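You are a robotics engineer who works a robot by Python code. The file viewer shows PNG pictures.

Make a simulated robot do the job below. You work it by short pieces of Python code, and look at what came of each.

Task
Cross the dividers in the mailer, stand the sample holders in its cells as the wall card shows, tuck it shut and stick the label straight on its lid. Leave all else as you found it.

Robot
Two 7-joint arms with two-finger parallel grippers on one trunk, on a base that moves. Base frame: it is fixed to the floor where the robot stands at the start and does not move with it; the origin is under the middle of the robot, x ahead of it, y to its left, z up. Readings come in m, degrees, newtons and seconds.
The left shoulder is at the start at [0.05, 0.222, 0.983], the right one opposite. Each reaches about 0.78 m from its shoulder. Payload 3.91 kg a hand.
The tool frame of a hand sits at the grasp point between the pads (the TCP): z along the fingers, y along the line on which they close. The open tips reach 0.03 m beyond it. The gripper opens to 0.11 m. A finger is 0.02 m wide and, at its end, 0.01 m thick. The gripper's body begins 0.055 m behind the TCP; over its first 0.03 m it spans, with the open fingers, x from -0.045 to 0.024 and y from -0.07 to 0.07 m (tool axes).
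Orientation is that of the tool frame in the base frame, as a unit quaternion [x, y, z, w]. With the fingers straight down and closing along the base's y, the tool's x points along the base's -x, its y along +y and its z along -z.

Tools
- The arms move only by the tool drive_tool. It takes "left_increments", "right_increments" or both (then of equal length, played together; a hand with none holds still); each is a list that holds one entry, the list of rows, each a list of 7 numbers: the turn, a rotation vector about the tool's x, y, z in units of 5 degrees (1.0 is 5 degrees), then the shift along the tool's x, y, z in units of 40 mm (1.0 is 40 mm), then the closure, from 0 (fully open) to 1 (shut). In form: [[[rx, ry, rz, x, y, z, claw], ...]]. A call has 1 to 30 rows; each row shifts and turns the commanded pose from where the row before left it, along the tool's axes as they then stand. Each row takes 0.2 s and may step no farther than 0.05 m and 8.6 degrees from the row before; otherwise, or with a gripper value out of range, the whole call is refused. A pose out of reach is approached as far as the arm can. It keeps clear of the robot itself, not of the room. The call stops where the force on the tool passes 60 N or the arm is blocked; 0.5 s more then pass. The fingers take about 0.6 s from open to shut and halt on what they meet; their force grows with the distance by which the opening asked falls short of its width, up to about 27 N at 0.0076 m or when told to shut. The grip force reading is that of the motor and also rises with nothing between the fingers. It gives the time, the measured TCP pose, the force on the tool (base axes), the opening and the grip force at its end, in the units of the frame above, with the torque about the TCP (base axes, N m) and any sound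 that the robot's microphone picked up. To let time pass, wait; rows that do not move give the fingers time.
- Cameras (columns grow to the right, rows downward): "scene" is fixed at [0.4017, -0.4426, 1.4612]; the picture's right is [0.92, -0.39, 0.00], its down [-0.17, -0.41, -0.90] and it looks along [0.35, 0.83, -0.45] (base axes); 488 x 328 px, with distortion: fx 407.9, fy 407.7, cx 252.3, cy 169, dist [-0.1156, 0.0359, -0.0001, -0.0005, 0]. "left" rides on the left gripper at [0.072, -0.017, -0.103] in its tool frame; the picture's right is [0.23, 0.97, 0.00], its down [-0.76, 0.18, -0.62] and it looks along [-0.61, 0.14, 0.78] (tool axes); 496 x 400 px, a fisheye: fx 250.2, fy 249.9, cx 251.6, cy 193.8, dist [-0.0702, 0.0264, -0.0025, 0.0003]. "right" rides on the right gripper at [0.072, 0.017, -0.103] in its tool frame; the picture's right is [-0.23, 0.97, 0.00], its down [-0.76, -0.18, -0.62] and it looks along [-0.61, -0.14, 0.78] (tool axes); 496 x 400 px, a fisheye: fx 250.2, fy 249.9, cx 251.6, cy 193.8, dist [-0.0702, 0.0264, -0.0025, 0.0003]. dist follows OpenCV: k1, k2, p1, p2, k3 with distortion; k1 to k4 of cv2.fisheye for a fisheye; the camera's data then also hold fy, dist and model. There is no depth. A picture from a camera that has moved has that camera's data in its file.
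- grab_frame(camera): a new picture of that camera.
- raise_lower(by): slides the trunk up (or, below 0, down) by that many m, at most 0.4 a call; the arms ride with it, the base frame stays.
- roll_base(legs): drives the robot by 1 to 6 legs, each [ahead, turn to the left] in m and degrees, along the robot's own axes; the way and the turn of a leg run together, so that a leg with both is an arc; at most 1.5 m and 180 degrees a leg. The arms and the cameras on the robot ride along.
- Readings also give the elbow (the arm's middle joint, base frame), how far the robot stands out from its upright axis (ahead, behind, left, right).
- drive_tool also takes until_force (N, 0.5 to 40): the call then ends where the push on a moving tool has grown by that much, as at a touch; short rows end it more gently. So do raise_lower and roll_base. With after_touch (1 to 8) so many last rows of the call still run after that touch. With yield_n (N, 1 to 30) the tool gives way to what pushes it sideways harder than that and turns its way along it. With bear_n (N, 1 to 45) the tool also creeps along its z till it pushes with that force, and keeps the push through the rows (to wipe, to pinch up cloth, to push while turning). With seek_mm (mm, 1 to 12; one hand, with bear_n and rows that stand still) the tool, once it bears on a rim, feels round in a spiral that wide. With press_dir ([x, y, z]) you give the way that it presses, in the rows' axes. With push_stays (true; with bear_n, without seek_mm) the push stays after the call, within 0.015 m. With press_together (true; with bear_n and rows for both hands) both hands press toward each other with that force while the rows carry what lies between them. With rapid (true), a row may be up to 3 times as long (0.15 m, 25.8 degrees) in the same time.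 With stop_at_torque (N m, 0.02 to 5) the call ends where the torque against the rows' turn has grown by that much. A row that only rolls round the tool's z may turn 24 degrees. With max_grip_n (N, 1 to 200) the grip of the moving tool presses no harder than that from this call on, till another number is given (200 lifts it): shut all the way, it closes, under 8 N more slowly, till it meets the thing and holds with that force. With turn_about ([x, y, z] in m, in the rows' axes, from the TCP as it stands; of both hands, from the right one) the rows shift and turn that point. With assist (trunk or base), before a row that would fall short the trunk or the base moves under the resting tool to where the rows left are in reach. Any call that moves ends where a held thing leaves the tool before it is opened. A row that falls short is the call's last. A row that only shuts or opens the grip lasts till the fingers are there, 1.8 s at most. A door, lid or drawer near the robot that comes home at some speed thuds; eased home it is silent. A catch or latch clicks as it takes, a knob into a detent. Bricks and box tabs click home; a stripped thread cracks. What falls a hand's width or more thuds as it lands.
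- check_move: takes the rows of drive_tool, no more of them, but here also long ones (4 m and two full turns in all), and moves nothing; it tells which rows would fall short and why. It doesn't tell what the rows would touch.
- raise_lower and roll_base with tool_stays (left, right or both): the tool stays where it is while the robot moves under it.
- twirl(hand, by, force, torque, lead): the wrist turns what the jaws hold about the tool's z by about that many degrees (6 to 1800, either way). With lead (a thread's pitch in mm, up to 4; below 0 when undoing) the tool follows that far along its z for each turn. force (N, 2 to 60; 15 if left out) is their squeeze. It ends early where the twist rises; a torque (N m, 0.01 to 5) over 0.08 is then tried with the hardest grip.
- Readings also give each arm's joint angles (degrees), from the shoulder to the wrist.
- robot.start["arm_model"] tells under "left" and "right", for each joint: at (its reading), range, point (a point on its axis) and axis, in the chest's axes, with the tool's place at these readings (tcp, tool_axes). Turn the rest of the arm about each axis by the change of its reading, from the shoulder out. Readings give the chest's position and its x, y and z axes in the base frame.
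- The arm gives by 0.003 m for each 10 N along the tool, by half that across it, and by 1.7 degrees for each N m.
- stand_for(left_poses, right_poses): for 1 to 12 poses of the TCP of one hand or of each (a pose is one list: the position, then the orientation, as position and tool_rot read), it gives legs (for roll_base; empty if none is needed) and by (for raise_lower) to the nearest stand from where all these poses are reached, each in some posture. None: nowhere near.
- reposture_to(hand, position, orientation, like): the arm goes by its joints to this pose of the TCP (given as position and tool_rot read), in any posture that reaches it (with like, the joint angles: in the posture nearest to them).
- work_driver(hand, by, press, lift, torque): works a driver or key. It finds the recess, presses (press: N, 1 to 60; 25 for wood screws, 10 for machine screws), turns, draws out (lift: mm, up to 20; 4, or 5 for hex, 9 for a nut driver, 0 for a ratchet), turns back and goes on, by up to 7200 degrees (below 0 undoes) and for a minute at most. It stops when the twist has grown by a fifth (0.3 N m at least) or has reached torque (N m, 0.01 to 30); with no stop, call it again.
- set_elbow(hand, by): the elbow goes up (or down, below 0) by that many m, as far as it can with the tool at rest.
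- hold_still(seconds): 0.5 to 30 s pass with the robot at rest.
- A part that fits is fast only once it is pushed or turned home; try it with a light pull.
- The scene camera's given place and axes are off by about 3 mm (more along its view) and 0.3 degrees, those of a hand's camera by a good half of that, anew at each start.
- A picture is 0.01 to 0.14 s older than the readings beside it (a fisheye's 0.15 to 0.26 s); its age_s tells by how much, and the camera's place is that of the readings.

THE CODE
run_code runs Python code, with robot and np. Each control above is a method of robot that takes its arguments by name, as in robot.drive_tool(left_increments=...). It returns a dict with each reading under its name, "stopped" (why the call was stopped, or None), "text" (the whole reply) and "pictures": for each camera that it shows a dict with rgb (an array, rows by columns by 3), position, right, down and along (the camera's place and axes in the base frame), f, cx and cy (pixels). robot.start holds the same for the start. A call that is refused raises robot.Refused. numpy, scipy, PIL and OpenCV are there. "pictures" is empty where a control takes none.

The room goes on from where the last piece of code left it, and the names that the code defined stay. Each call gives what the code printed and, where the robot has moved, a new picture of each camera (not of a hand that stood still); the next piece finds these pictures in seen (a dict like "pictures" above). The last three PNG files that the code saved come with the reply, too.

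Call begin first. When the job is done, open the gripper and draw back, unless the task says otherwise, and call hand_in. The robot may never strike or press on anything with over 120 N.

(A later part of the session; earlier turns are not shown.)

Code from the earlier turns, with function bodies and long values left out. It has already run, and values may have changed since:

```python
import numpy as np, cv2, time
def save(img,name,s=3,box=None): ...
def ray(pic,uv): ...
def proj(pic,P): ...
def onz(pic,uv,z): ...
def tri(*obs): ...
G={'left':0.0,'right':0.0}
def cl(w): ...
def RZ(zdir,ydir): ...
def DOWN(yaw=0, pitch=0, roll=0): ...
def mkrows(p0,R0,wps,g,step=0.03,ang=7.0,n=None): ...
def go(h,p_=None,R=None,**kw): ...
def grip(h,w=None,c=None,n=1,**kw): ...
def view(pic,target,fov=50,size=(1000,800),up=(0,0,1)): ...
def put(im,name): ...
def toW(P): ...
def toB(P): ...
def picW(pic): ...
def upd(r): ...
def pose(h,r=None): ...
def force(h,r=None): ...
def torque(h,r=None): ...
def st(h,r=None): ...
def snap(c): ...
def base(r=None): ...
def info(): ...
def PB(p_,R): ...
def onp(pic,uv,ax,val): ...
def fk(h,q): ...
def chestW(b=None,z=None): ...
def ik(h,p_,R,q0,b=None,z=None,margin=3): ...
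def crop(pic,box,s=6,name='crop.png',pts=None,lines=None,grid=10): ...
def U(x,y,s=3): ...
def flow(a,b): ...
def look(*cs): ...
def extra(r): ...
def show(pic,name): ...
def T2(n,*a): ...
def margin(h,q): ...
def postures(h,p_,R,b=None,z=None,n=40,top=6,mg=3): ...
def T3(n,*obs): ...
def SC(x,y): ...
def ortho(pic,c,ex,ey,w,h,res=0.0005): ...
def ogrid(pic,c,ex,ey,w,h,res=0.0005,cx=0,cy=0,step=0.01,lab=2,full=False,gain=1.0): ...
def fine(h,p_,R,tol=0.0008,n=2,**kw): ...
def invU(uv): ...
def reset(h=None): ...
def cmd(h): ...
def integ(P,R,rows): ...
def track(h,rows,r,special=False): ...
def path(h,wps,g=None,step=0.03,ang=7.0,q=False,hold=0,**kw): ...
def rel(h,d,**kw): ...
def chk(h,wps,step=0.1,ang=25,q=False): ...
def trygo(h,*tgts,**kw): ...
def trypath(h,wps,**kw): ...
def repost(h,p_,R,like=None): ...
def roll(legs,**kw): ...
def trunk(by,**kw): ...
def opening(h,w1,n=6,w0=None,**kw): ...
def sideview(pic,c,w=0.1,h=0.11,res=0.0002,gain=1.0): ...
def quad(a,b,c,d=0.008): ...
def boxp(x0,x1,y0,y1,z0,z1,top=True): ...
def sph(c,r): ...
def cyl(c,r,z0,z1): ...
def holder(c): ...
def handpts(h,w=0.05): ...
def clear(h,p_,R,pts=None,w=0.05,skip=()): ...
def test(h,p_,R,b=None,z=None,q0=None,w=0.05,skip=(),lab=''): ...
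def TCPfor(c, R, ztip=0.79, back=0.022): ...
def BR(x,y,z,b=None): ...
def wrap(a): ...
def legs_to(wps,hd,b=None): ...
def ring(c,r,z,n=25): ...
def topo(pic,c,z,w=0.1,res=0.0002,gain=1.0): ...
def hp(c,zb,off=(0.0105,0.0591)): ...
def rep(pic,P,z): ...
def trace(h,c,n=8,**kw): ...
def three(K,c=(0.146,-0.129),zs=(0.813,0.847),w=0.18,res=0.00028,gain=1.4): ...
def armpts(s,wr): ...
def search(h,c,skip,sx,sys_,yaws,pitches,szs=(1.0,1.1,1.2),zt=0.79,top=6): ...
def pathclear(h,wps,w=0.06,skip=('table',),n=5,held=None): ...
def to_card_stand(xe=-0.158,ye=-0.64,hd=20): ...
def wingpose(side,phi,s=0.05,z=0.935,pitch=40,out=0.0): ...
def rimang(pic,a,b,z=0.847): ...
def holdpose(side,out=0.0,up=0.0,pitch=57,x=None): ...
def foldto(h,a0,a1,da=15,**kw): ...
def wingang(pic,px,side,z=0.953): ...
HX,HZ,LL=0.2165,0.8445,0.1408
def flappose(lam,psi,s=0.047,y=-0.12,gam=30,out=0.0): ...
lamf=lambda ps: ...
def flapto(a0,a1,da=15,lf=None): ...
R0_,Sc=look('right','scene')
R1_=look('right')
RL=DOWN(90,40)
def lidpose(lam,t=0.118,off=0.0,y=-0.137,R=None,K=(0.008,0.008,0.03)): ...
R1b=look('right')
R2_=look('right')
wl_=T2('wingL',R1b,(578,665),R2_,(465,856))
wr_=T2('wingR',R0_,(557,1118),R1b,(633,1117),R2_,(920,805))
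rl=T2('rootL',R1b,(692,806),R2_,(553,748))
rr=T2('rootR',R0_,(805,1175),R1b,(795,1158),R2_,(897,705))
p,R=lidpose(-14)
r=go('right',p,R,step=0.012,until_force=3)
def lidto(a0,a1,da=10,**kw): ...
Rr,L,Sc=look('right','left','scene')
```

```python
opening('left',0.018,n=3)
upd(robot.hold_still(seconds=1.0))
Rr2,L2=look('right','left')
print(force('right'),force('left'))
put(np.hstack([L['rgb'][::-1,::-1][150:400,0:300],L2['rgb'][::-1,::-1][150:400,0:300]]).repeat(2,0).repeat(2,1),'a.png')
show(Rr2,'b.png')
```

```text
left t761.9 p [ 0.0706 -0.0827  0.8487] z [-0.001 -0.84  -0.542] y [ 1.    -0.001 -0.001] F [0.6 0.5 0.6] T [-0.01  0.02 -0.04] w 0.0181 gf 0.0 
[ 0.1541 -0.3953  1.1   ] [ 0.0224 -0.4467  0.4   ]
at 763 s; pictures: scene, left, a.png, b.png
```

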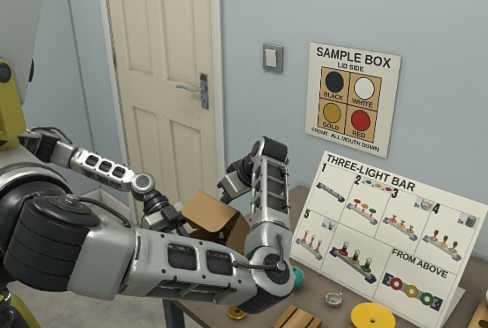

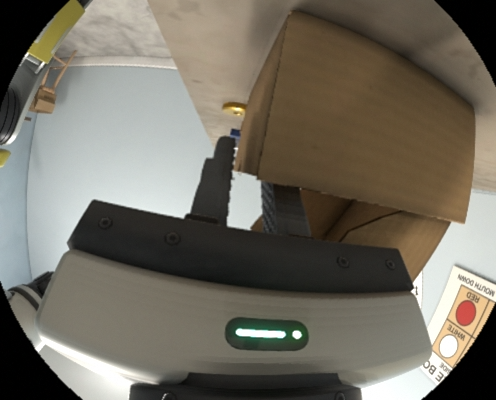

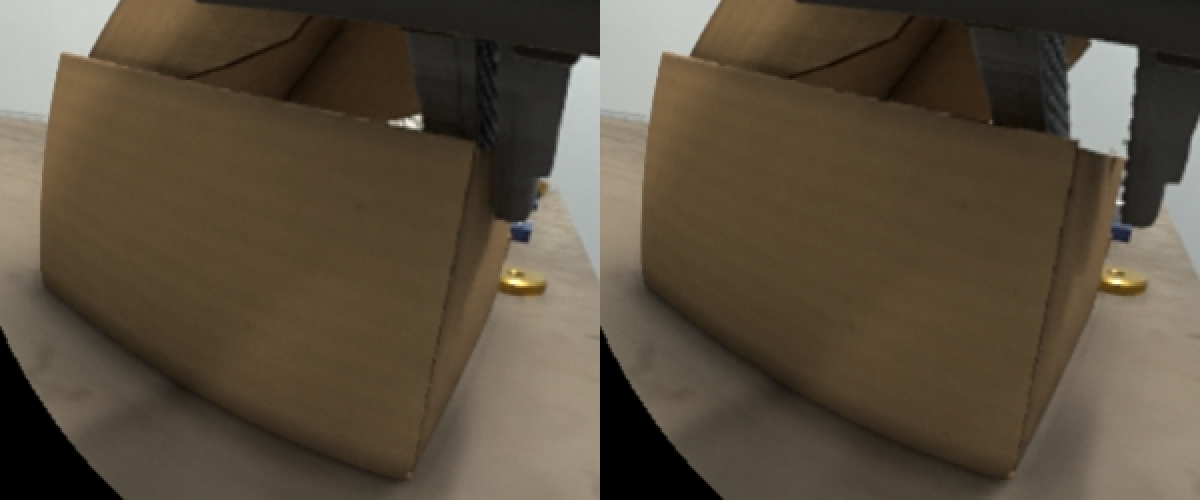

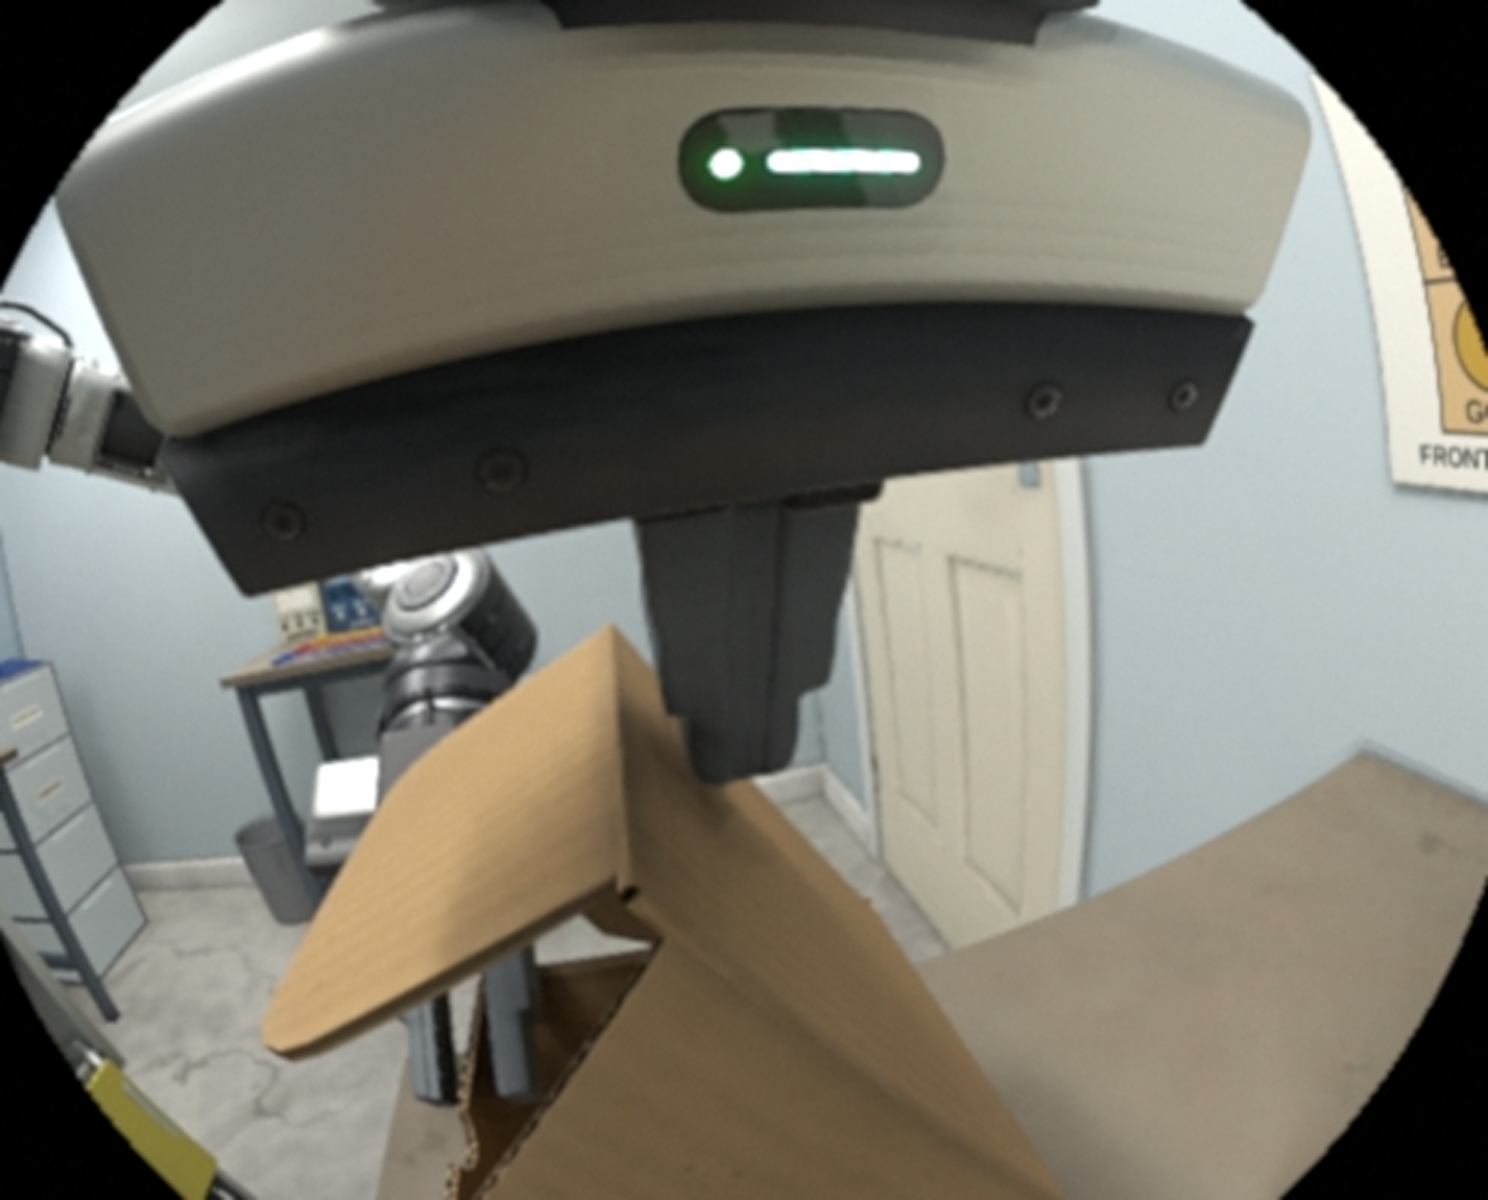

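```python
RP=DOWN(-60,60)
def pushpose(lam,psi,s=0.058,off=0.0,y=-0.128,R=None):
    R=RP if R is None else R; l=np.radians(lam); t=np.radians(lam+psi)
    C=np.array([HX-LL*np.sin(l),y,HZ+LL*np.cos(l)]); e=np.array([-np.sin(t),0,np.cos(t)]); n=np.array([-np.cos(t),0,-np.sin(t)])
    M=R.as_matrix(); d=0.0085*(abs(M[:,0]@n)+abs(M[:,1]@n))
    return C+s*e-n*(0.0015+d+off)-R.apply([0,0,0.03]),R
p0,R0=cmd('left')
pw=pushpose(54,84,off=0.035); print(pw[0],pushpose(54,84)[0],pushpose(54,107)[0],pushpose(63,106,s=0.046)[0])
wl=[(p0+[-0.004,0.004,0.008],R0),(p0+[-0.004,0.014,0.027],R0),(p0+[-0.05,0.025,0.03],R0),((0.0,-0.085,0.90),RP,1.0)]
chk('left',wl+[pw,pushpose(54,84),pushpose(54,107)]); pathclear('left',[w[:2] for w in wl]+[pw,pushpose(54,107),pushpose(63,106,s=0.046)],0.018,('lid',))
trypath('left',wl,step=0.012,max_grip_n=15)
Rr,L=look('right','left'); show(Rr,'b.png'); show(L,'a.png')
```

```text
[ 0.0171 -0.1055  0.9295] [ 0.0431 -0.1055  0.9061] [ 0.0624 -0.1055  0.8903] [ 0.06   -0.1055  0.8801]
every row is in reach
  seg [ 0.067 -0.078  0.857] min (1, 'box') err 0.0 q [ 59.  46. -91.  98. 123. -32. -74.]
  seg [ 0.067 -0.068  0.876] min (2, 'box') err 0.0 q [ 61.  49. -91. 101. 123. -33. -72.]
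  seg [ 0.021 -0.057  0.879] min (5, 'box') err 0.0 q [ 61.  55. -94. 111. 119. -28. -69.]
  seg [ 0.    -0.085  0.9  ] min (37, 'box') err 0.0 q [ 30.  54. -71. 132.  22. -31.  26.]
  seg [ 0.017 -0.106  0.929] min (55, 'box') err 0.0 q [ 37.  49. -71. 132.  27. -37.  26.]
  seg [ 0.062 -0.106  0.89 ] min (20, 'box') err 0.0 q [ 40.  46. -74. 118.  33. -28.  20.]
  seg [ 0.06  -0.106  0.88 ] min (10, 'box') err 0.0 q [ 39.  46. -75. 117.  31. -27.  20.]
left t766.5 p [ 0.0008 -0.0847  0.9001] z [ 0.43  -0.747 -0.507] y [0.867 0.499 0.   ] F [ 0.5 -0.   0.4] T [ 0.03 -0.   -0.01] w 0.0 gf 21.4
at 767 s; pictures: scene, left, b.png, a.png
```

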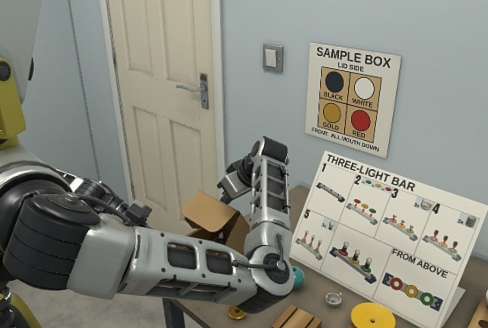

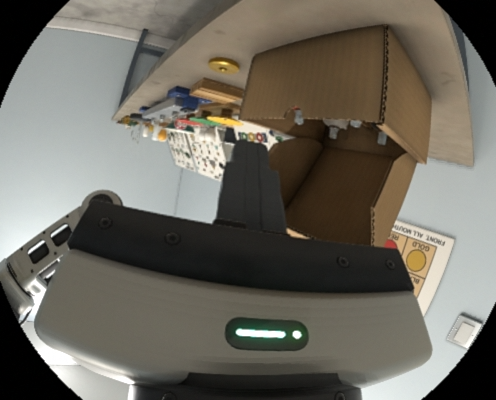

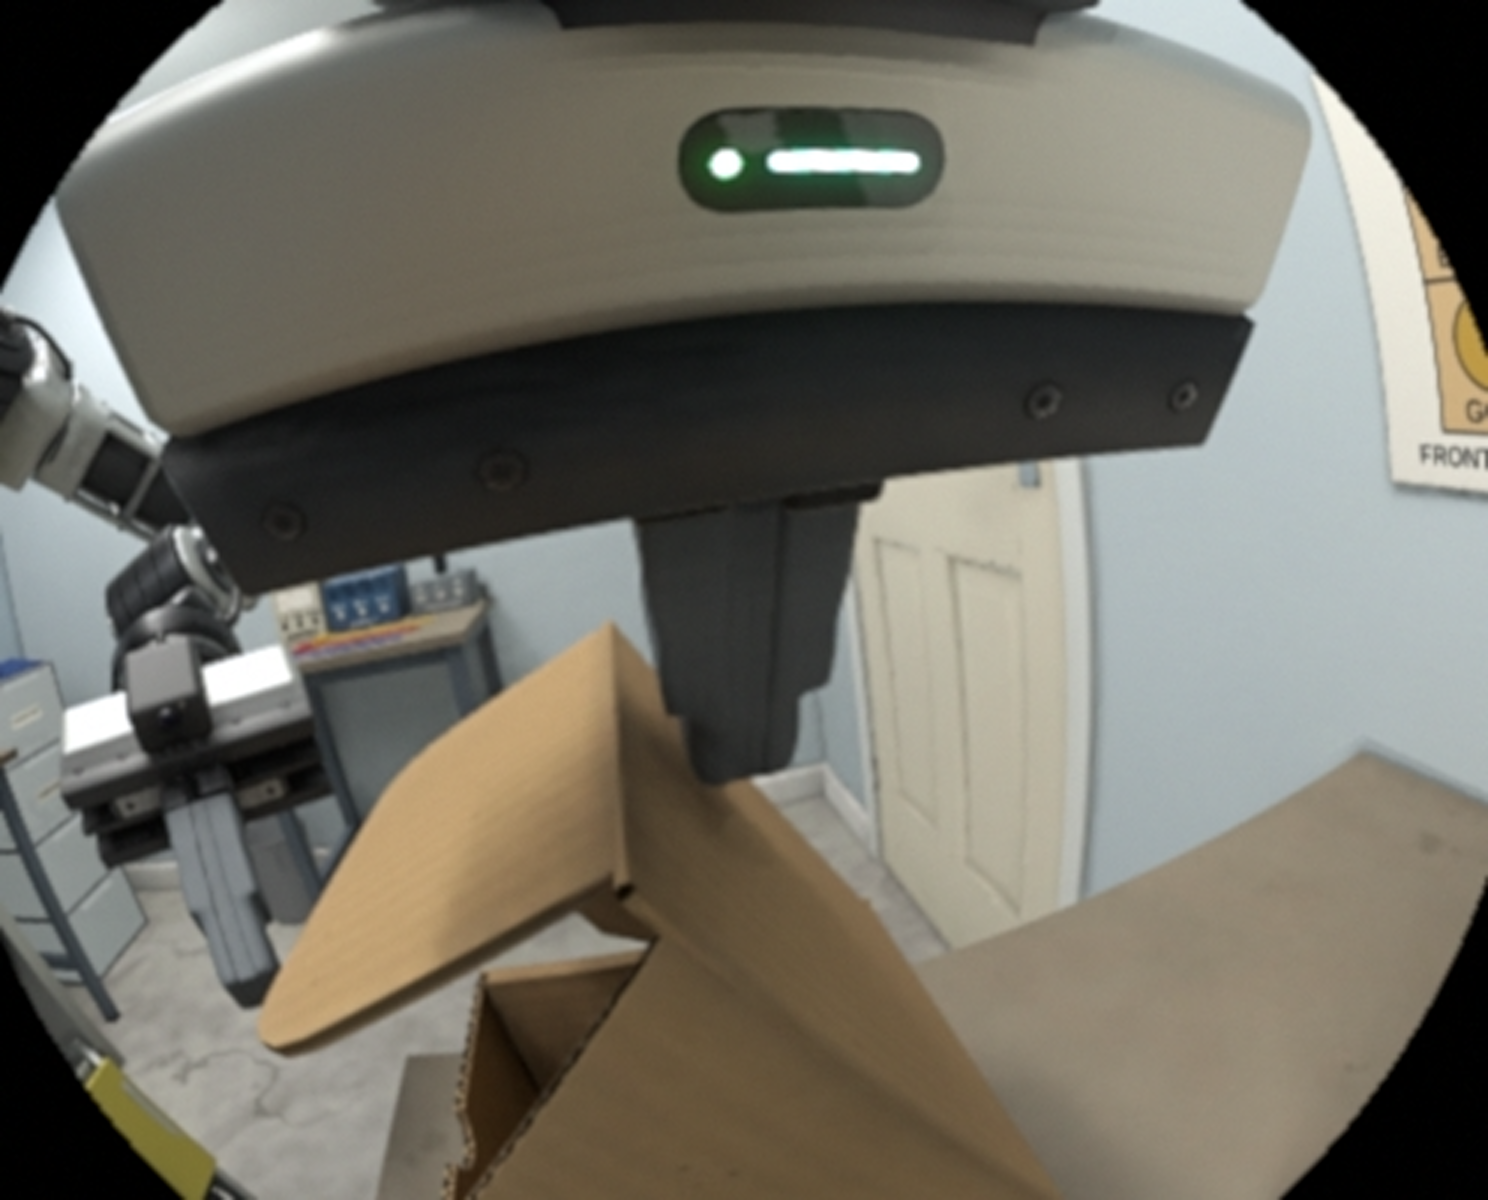

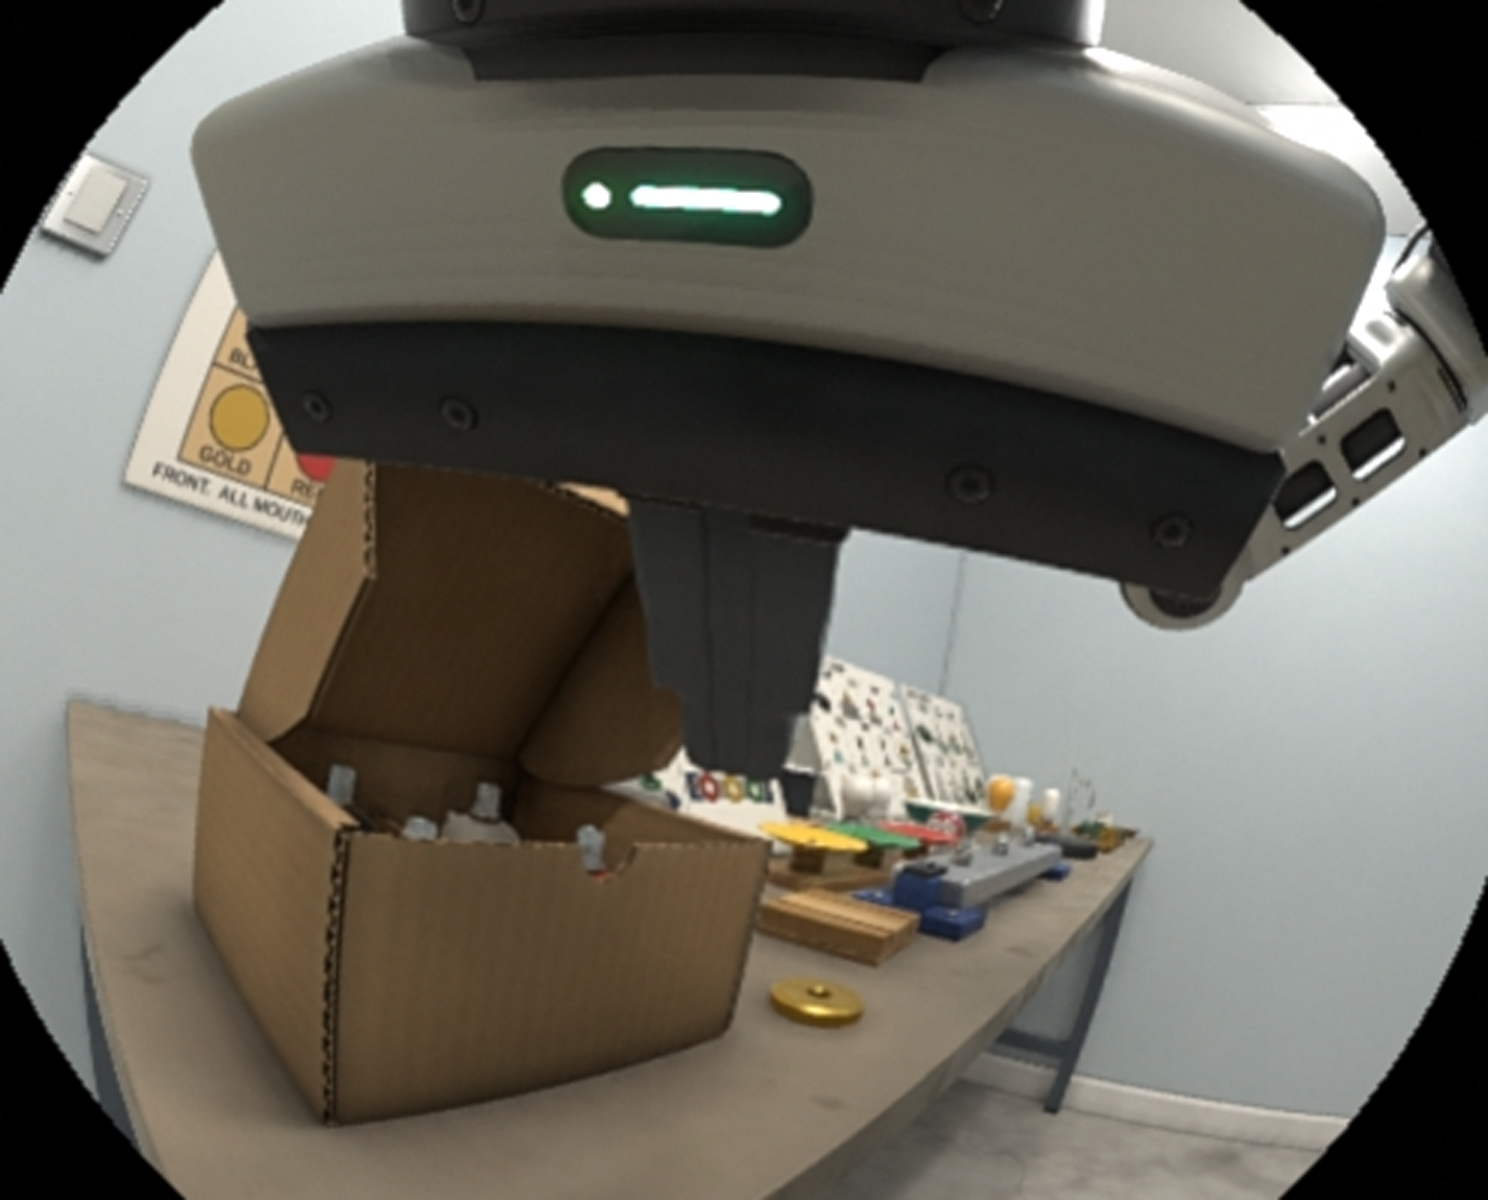

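```python
a=lidto(30,54,da=8)
Rr,L,Sc=look('right','left','scene'); show(Rr,'b.png'); show(L,'a.png')
put(ogrid(Rr,(0.12,-0.2,0.88),(1,0,0),(0,0,1),0.2,0.14,0.00025,0.12,0.88,step=0.005,lab=4,gain=1.2),'c.png')
```

```text
38 [ 0.1541 -0.1504  0.9669] F [ 1.1 -0.4  1. ] other F [-0.5 -0.3  0.8]
46 [ 0.1391 -0.1499  0.956 ] F [1.8 0.9 0.8] other F [0.7 0.  1.3]
54 [ 0.1299 -0.15    0.9428] F [-0.2  1.5  1.4] other F [0.1 0.2 1. ]
at 772 s; pictures: scene, right, b.png, a.png, c.png
```

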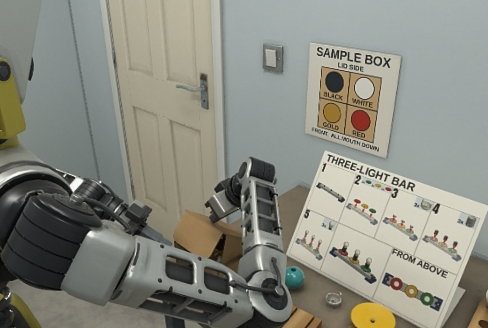

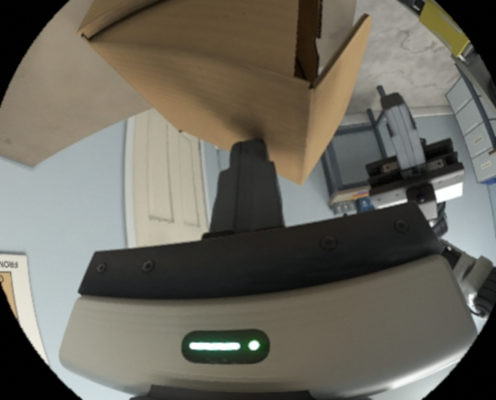

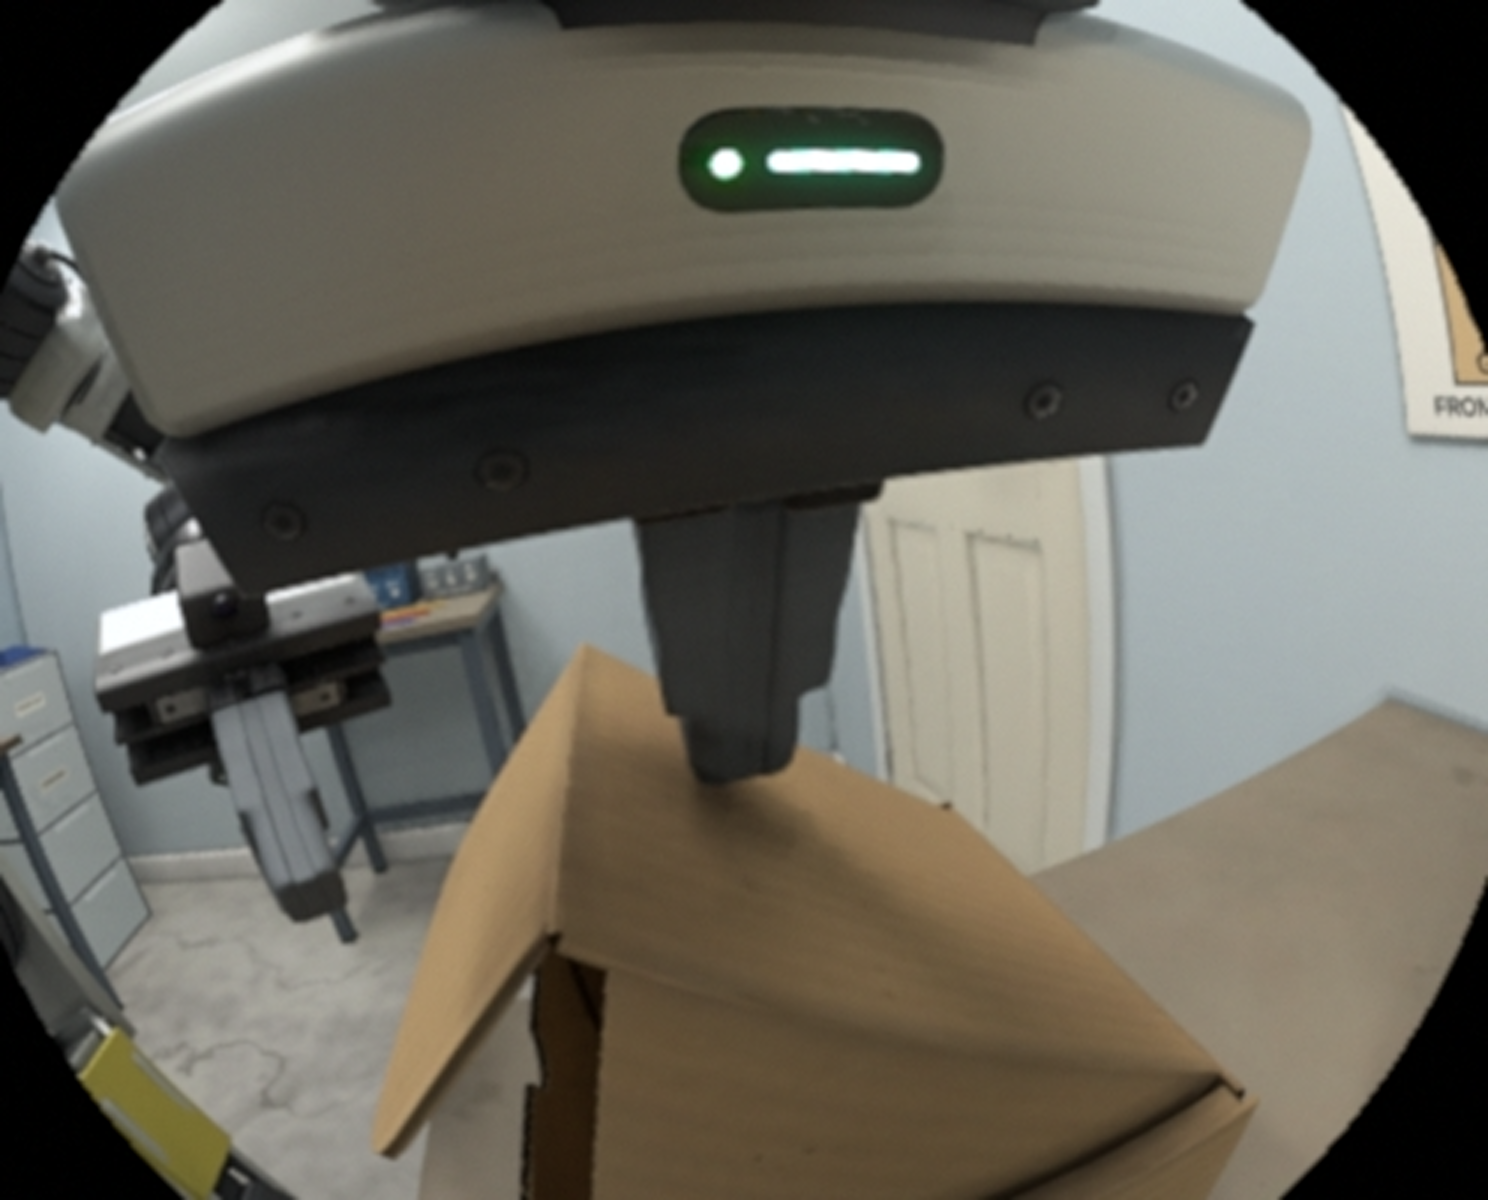

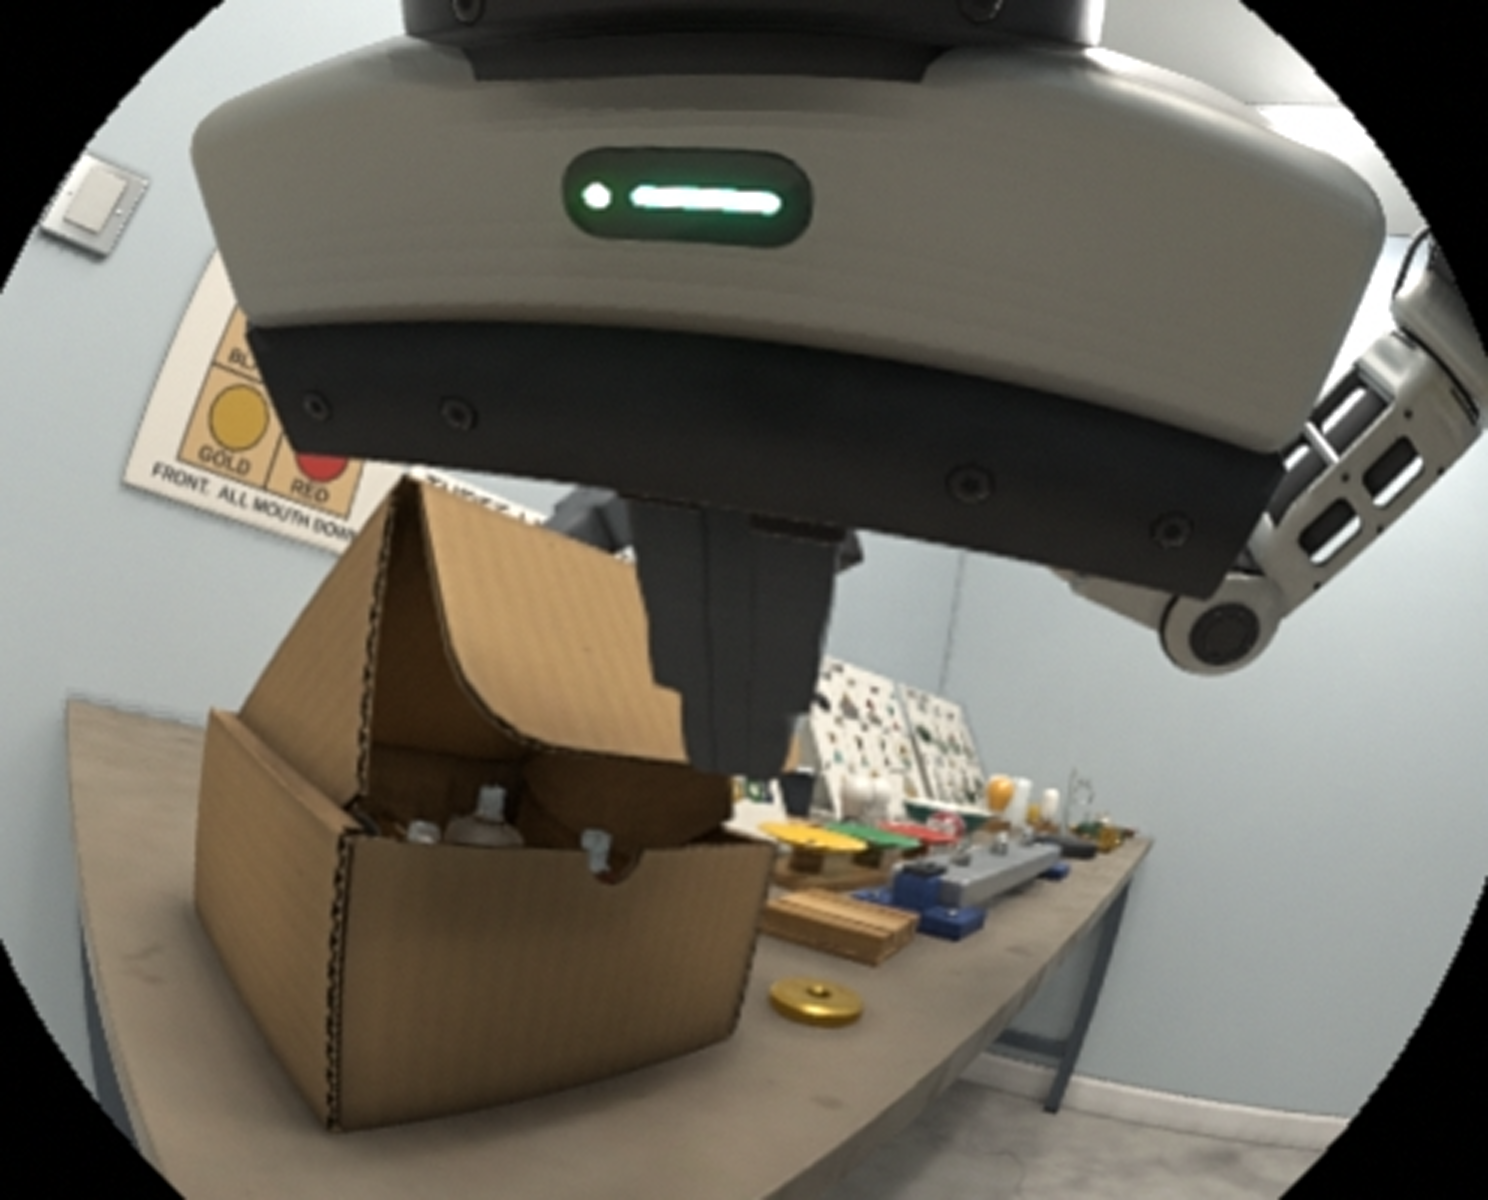

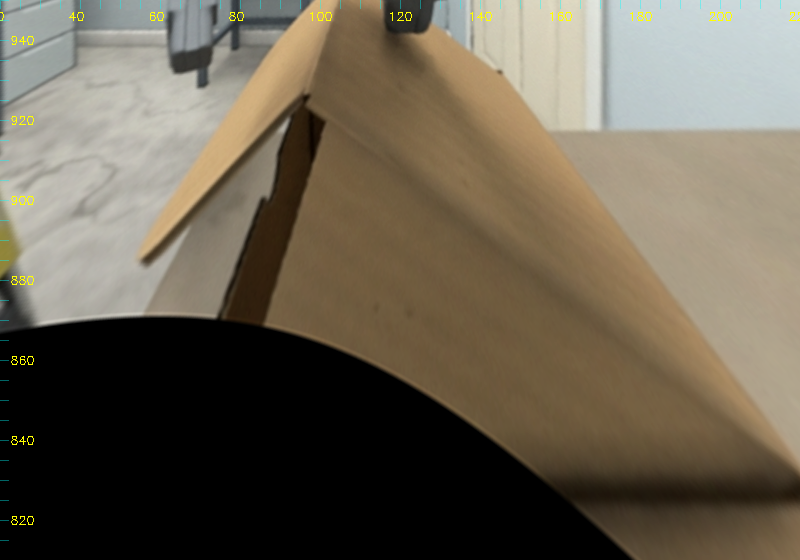

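```python
print(onz(L,U(335,1132),0.76),onz(L,U(737,1030),0.76))
T2('crease L',L,(412,472),Rr,(586,645))
T2('notch R',L,(645,847),Rr,(530,1086))
T2('BL',L,(212,707),Rr,(948,805))
print('hinge R',onp(Rr,U(1228,1078),(0,-0.207,0),(0,1,0)) if 1 else 0)
print('crease R',onp(Rr,U(556,938),(0,-0.203,0),(0,1,0)),'flap tip',onp(Rr,U(381,1150),(0,-0.185,0),(0,1,0)))
```

```text
[ 0.0702 -0.0547  0.76  ] [ 0.0708 -0.2307  0.76  ]
crease L [ 0.1003 -0.0661  0.931 ] [1.1, 1.1]
notch R [ 0.0661 -0.1473  0.8455] [0.5, 0.5]
BL [ 0.212  -0.0533  0.8456] [0.7, 0.7]
Traceback (most recent call last):
  File "code126", line 5, in <module>
    print('hinge R',onp(Rr,U(1228,1078),(0,-0.207,0),(0,1,0)) if 1 else 0)
                    ~~~^^^^^^^^^^^^^^^^^^^^^^^^^^^^^^^^^^^^^^
  File "code11", line 4, in onp
    if d.ndim==1: return o+d*(val-o[ax])/d[ax]
                                  ~^^^^
IndexError: only integers, slices (`:`), ellipsis (`...`), numpy.newaxis (`None`) and integer or boolean arrays are valid indices
at 772 s; pictures: none, as the robot has not moved
```

```python
HX=0.2135
def curlid():
    p,R=cmd('right'); K=p+R.apply((0.008,0.008,0.03)); v=K-np.array([HX,K[1],HZ]); r=np.hypot(v[0],v[2])
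    return np.degrees(np.arctan2(-v[0],v[2])+0.002/r),r
print(curlid())
trypath('left',[pushpose(53.5,84,off=0.02)],step=0.015)
path('left',[pushpose(53.5,84,off=0.002)],step=0.005)
for ps in ((87,90,93,96),(99,102,105,107)):
    path('left',[pushpose(53.5,a) for a in ps],hold=3); print('right F',force('right'))
Rr,L=look('right','left'); show(Rr,'b.png'); show(L,'a.png')
```

```text
(np.float64(53.1953279673984), np.float64(0.11560062339521336))
left t773.1 p [ 0.0274 -0.1053  0.9212] z [ 0.434 -0.749 -0.501] y [0.866 0.5   0.001] F [-0.4 -1.1 -0.4] T [ 0.01  0.01 -0.01] w 0.0 gf 21.2 
left t774.2 p [ 0.0395 -0.1049  0.9097] z [ 0.432 -0.75  -0.5  ] y [ 0.866  0.499 -0.   ] F [ 0.4 -0.2  0.6] T [-0.04 -0.02 -0.02] w 0.0 gf 20.9 
left t775.7 p [ 0.0504 -0.1038  0.8993] z [ 0.434 -0.749 -0.501] y [0.866 0.5   0.001] F [-0.8 -0.3  0.2] T [-0.02 -0.02 -0.01] w 0.0 gf 20.8 
right F [ 0.2055 -0.527   0.3   ]
left t777.2 p [ 0.0593 -0.1051  0.8922] z [ 0.434 -0.749 -0.501] y [0.866 0.5   0.001] F [-1.3 -0.4  0.9] T [ 0.01 -0.02 -0.04] w 0.0 gf 20.5 
right F [-0.0916  0.0402  0.5   ]
at 778 s; pictures: scene, left, b.png, a.png
```

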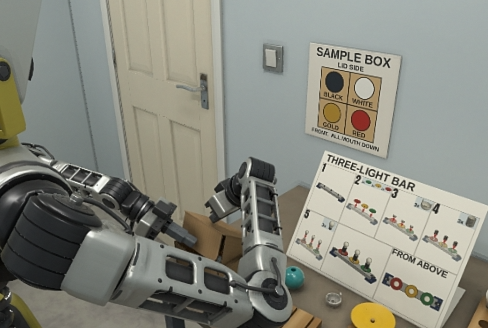

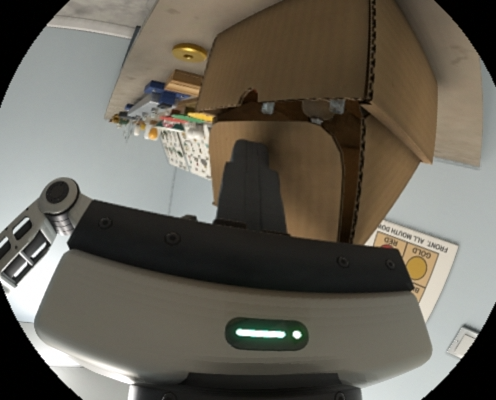

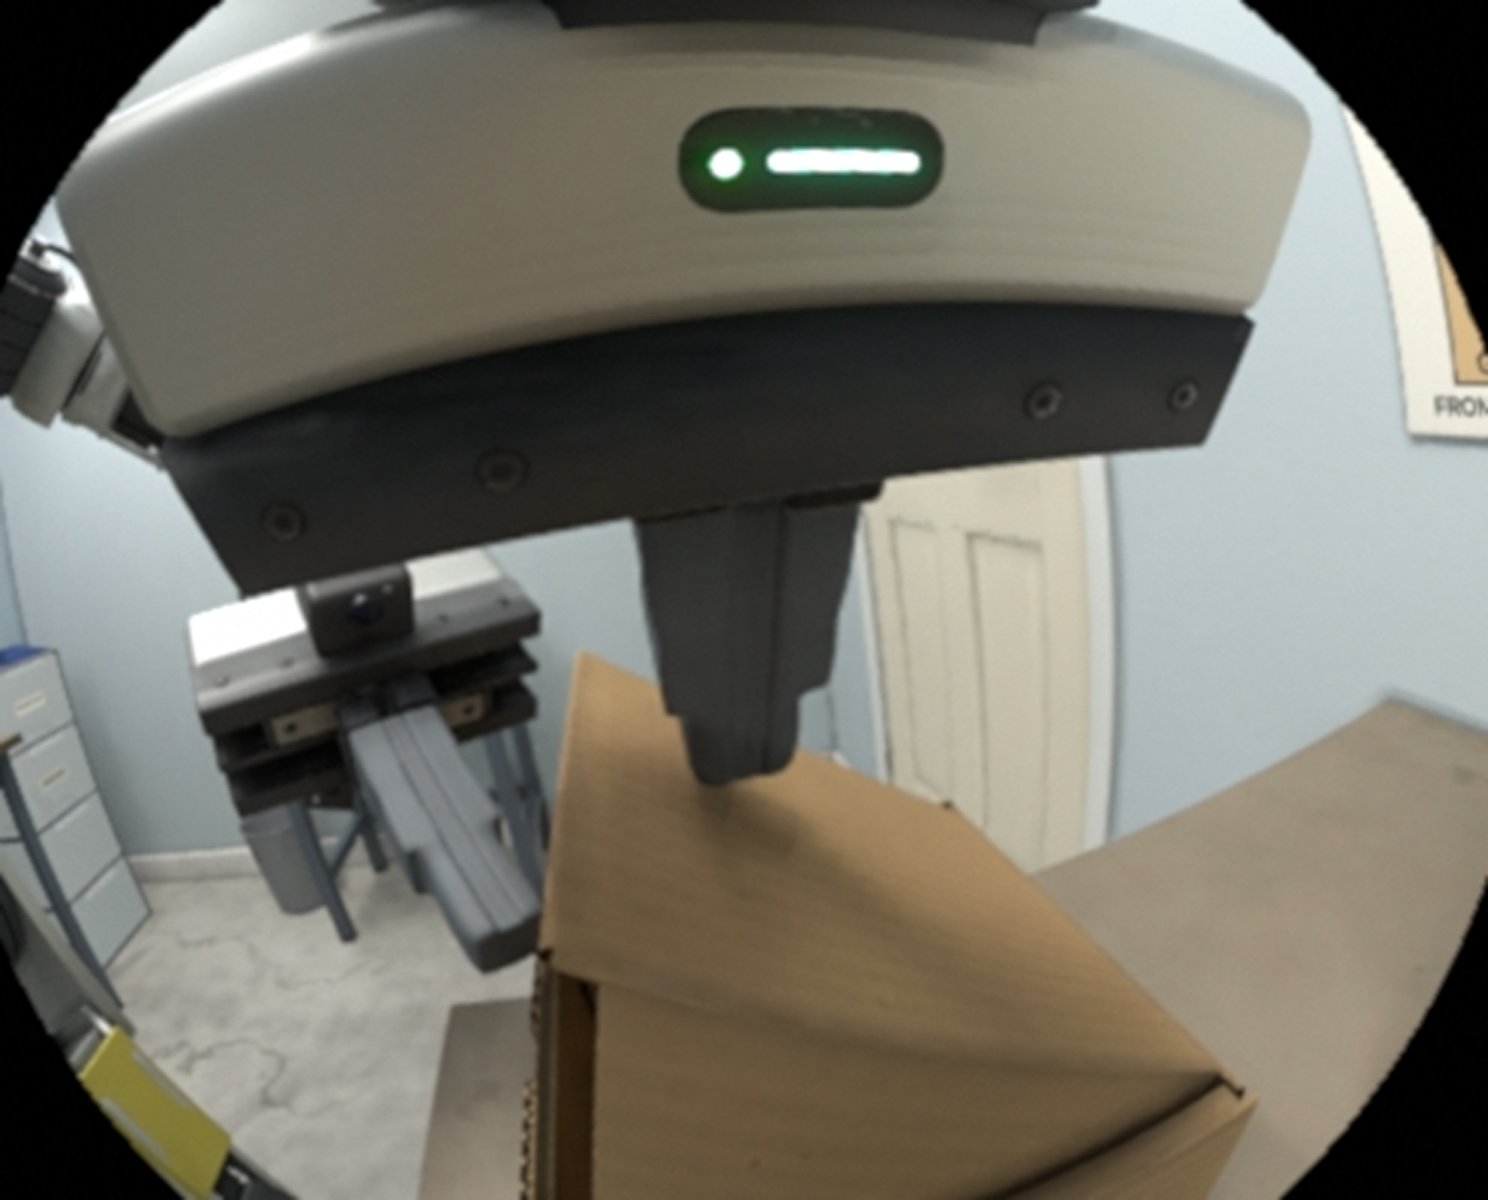

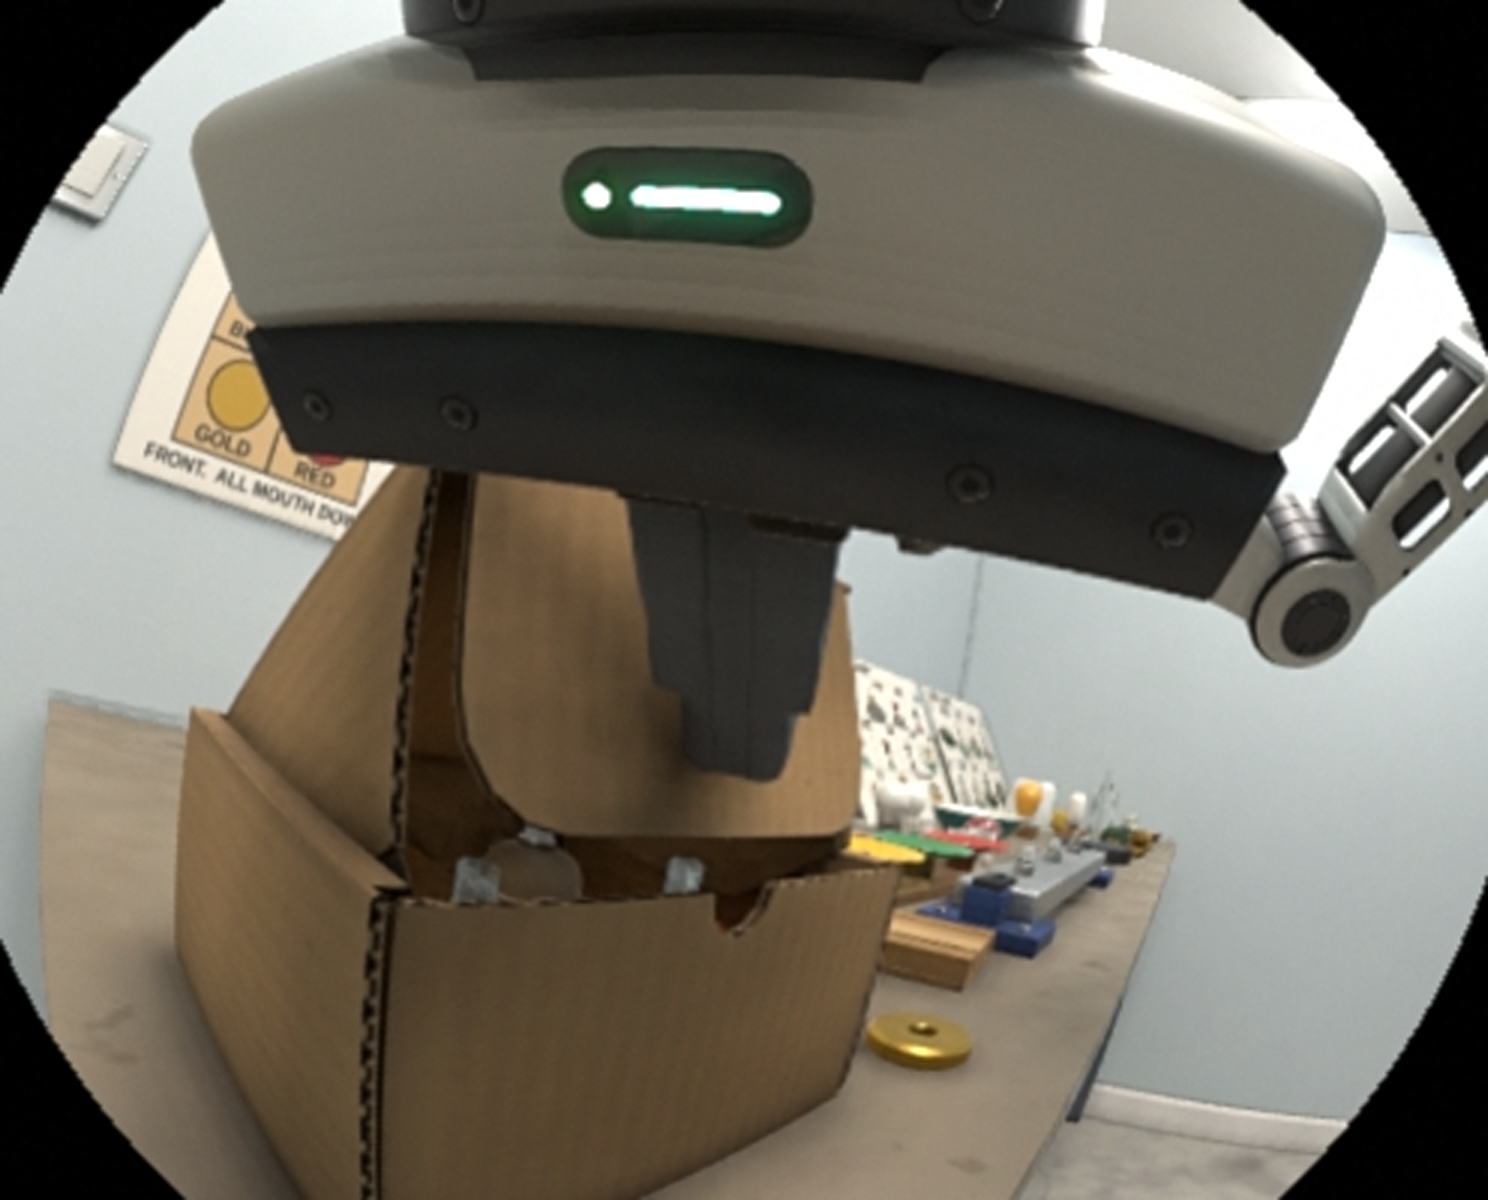

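```python
def both(wl,wr,hold=3,**kw):
    rl=mkrows(*cmd('left'),wl,G['left'],n=1)+[[0,0,0,0,0,0,G['left']]]*hold
    rr=mkrows(*cmd('right'),wr,G['right'],n=1)+[[0,0,0,0,0,0,G['right']]]*hold
    r=upd(robot.drive_tool(left_increments=[rl],right_increments=[rr],**kw)); track('left',rl,r); track('right',rr,r); extra(r); st('left'); st('right'); return r
A=np.linspace(53.5,59,5)[1:]
sf=lambda a: 0.058-0.011*(a-53.5)/10.5
both([pushpose(a,107,s=sf(a)) for a in A],[lidpose(a,t=0.1156) for a in A])
Rr,L=look('right','left'); show(L,'c.png')
A=np.linspace(59,64,5)[1:]
if np.linalg.norm(force('right'))<4:
    both([pushpose(a,107,s=sf(a)) for a in A],[lidpose(a,t=0.1156) for a in A])
Rr,L=look('right','left'); show(Rr,'b.png'); show(L,'a.png')
```

```text
left t779.2 p [ 0.0582 -0.107   0.8829] z [ 0.431 -0.75  -0.502] y [0.867 0.498 0.   ] F [-1.5 -0.2 -0.8] T [ 0.03  0.03 -0.05] w 0.0 gf 21.3 
right t779.2 p [ 0.125  -0.1506  0.9338] z [ 0.004  0.644 -0.765] y [-1.     0.004 -0.003] F [ 2.3 -0.   1.6] T [ 0.05 -0.08 -0.06] w 0.0001 gf 21.0 
left t781.2 p [ 0.0571 -0.1062  0.8765] z [ 0.432 -0.749 -0.502] y [0.867 0.499 0.002] F [-1.7  0.4 -0.6] T [ 0.06  0.06 -0.06] w 0.0 gf 21.1 
right t781.2 p [ 0.12   -0.1511  0.9256] z [ 0.003  0.643 -0.766] y [-1.     0.003 -0.001] F [ 1.1 -0.4  3.7] T [ 0.03 -0.    0.  ] w 0.0001 gf 21.2
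at 782 s; pictures: scene, right, left, c.png, b.png, a.png
```

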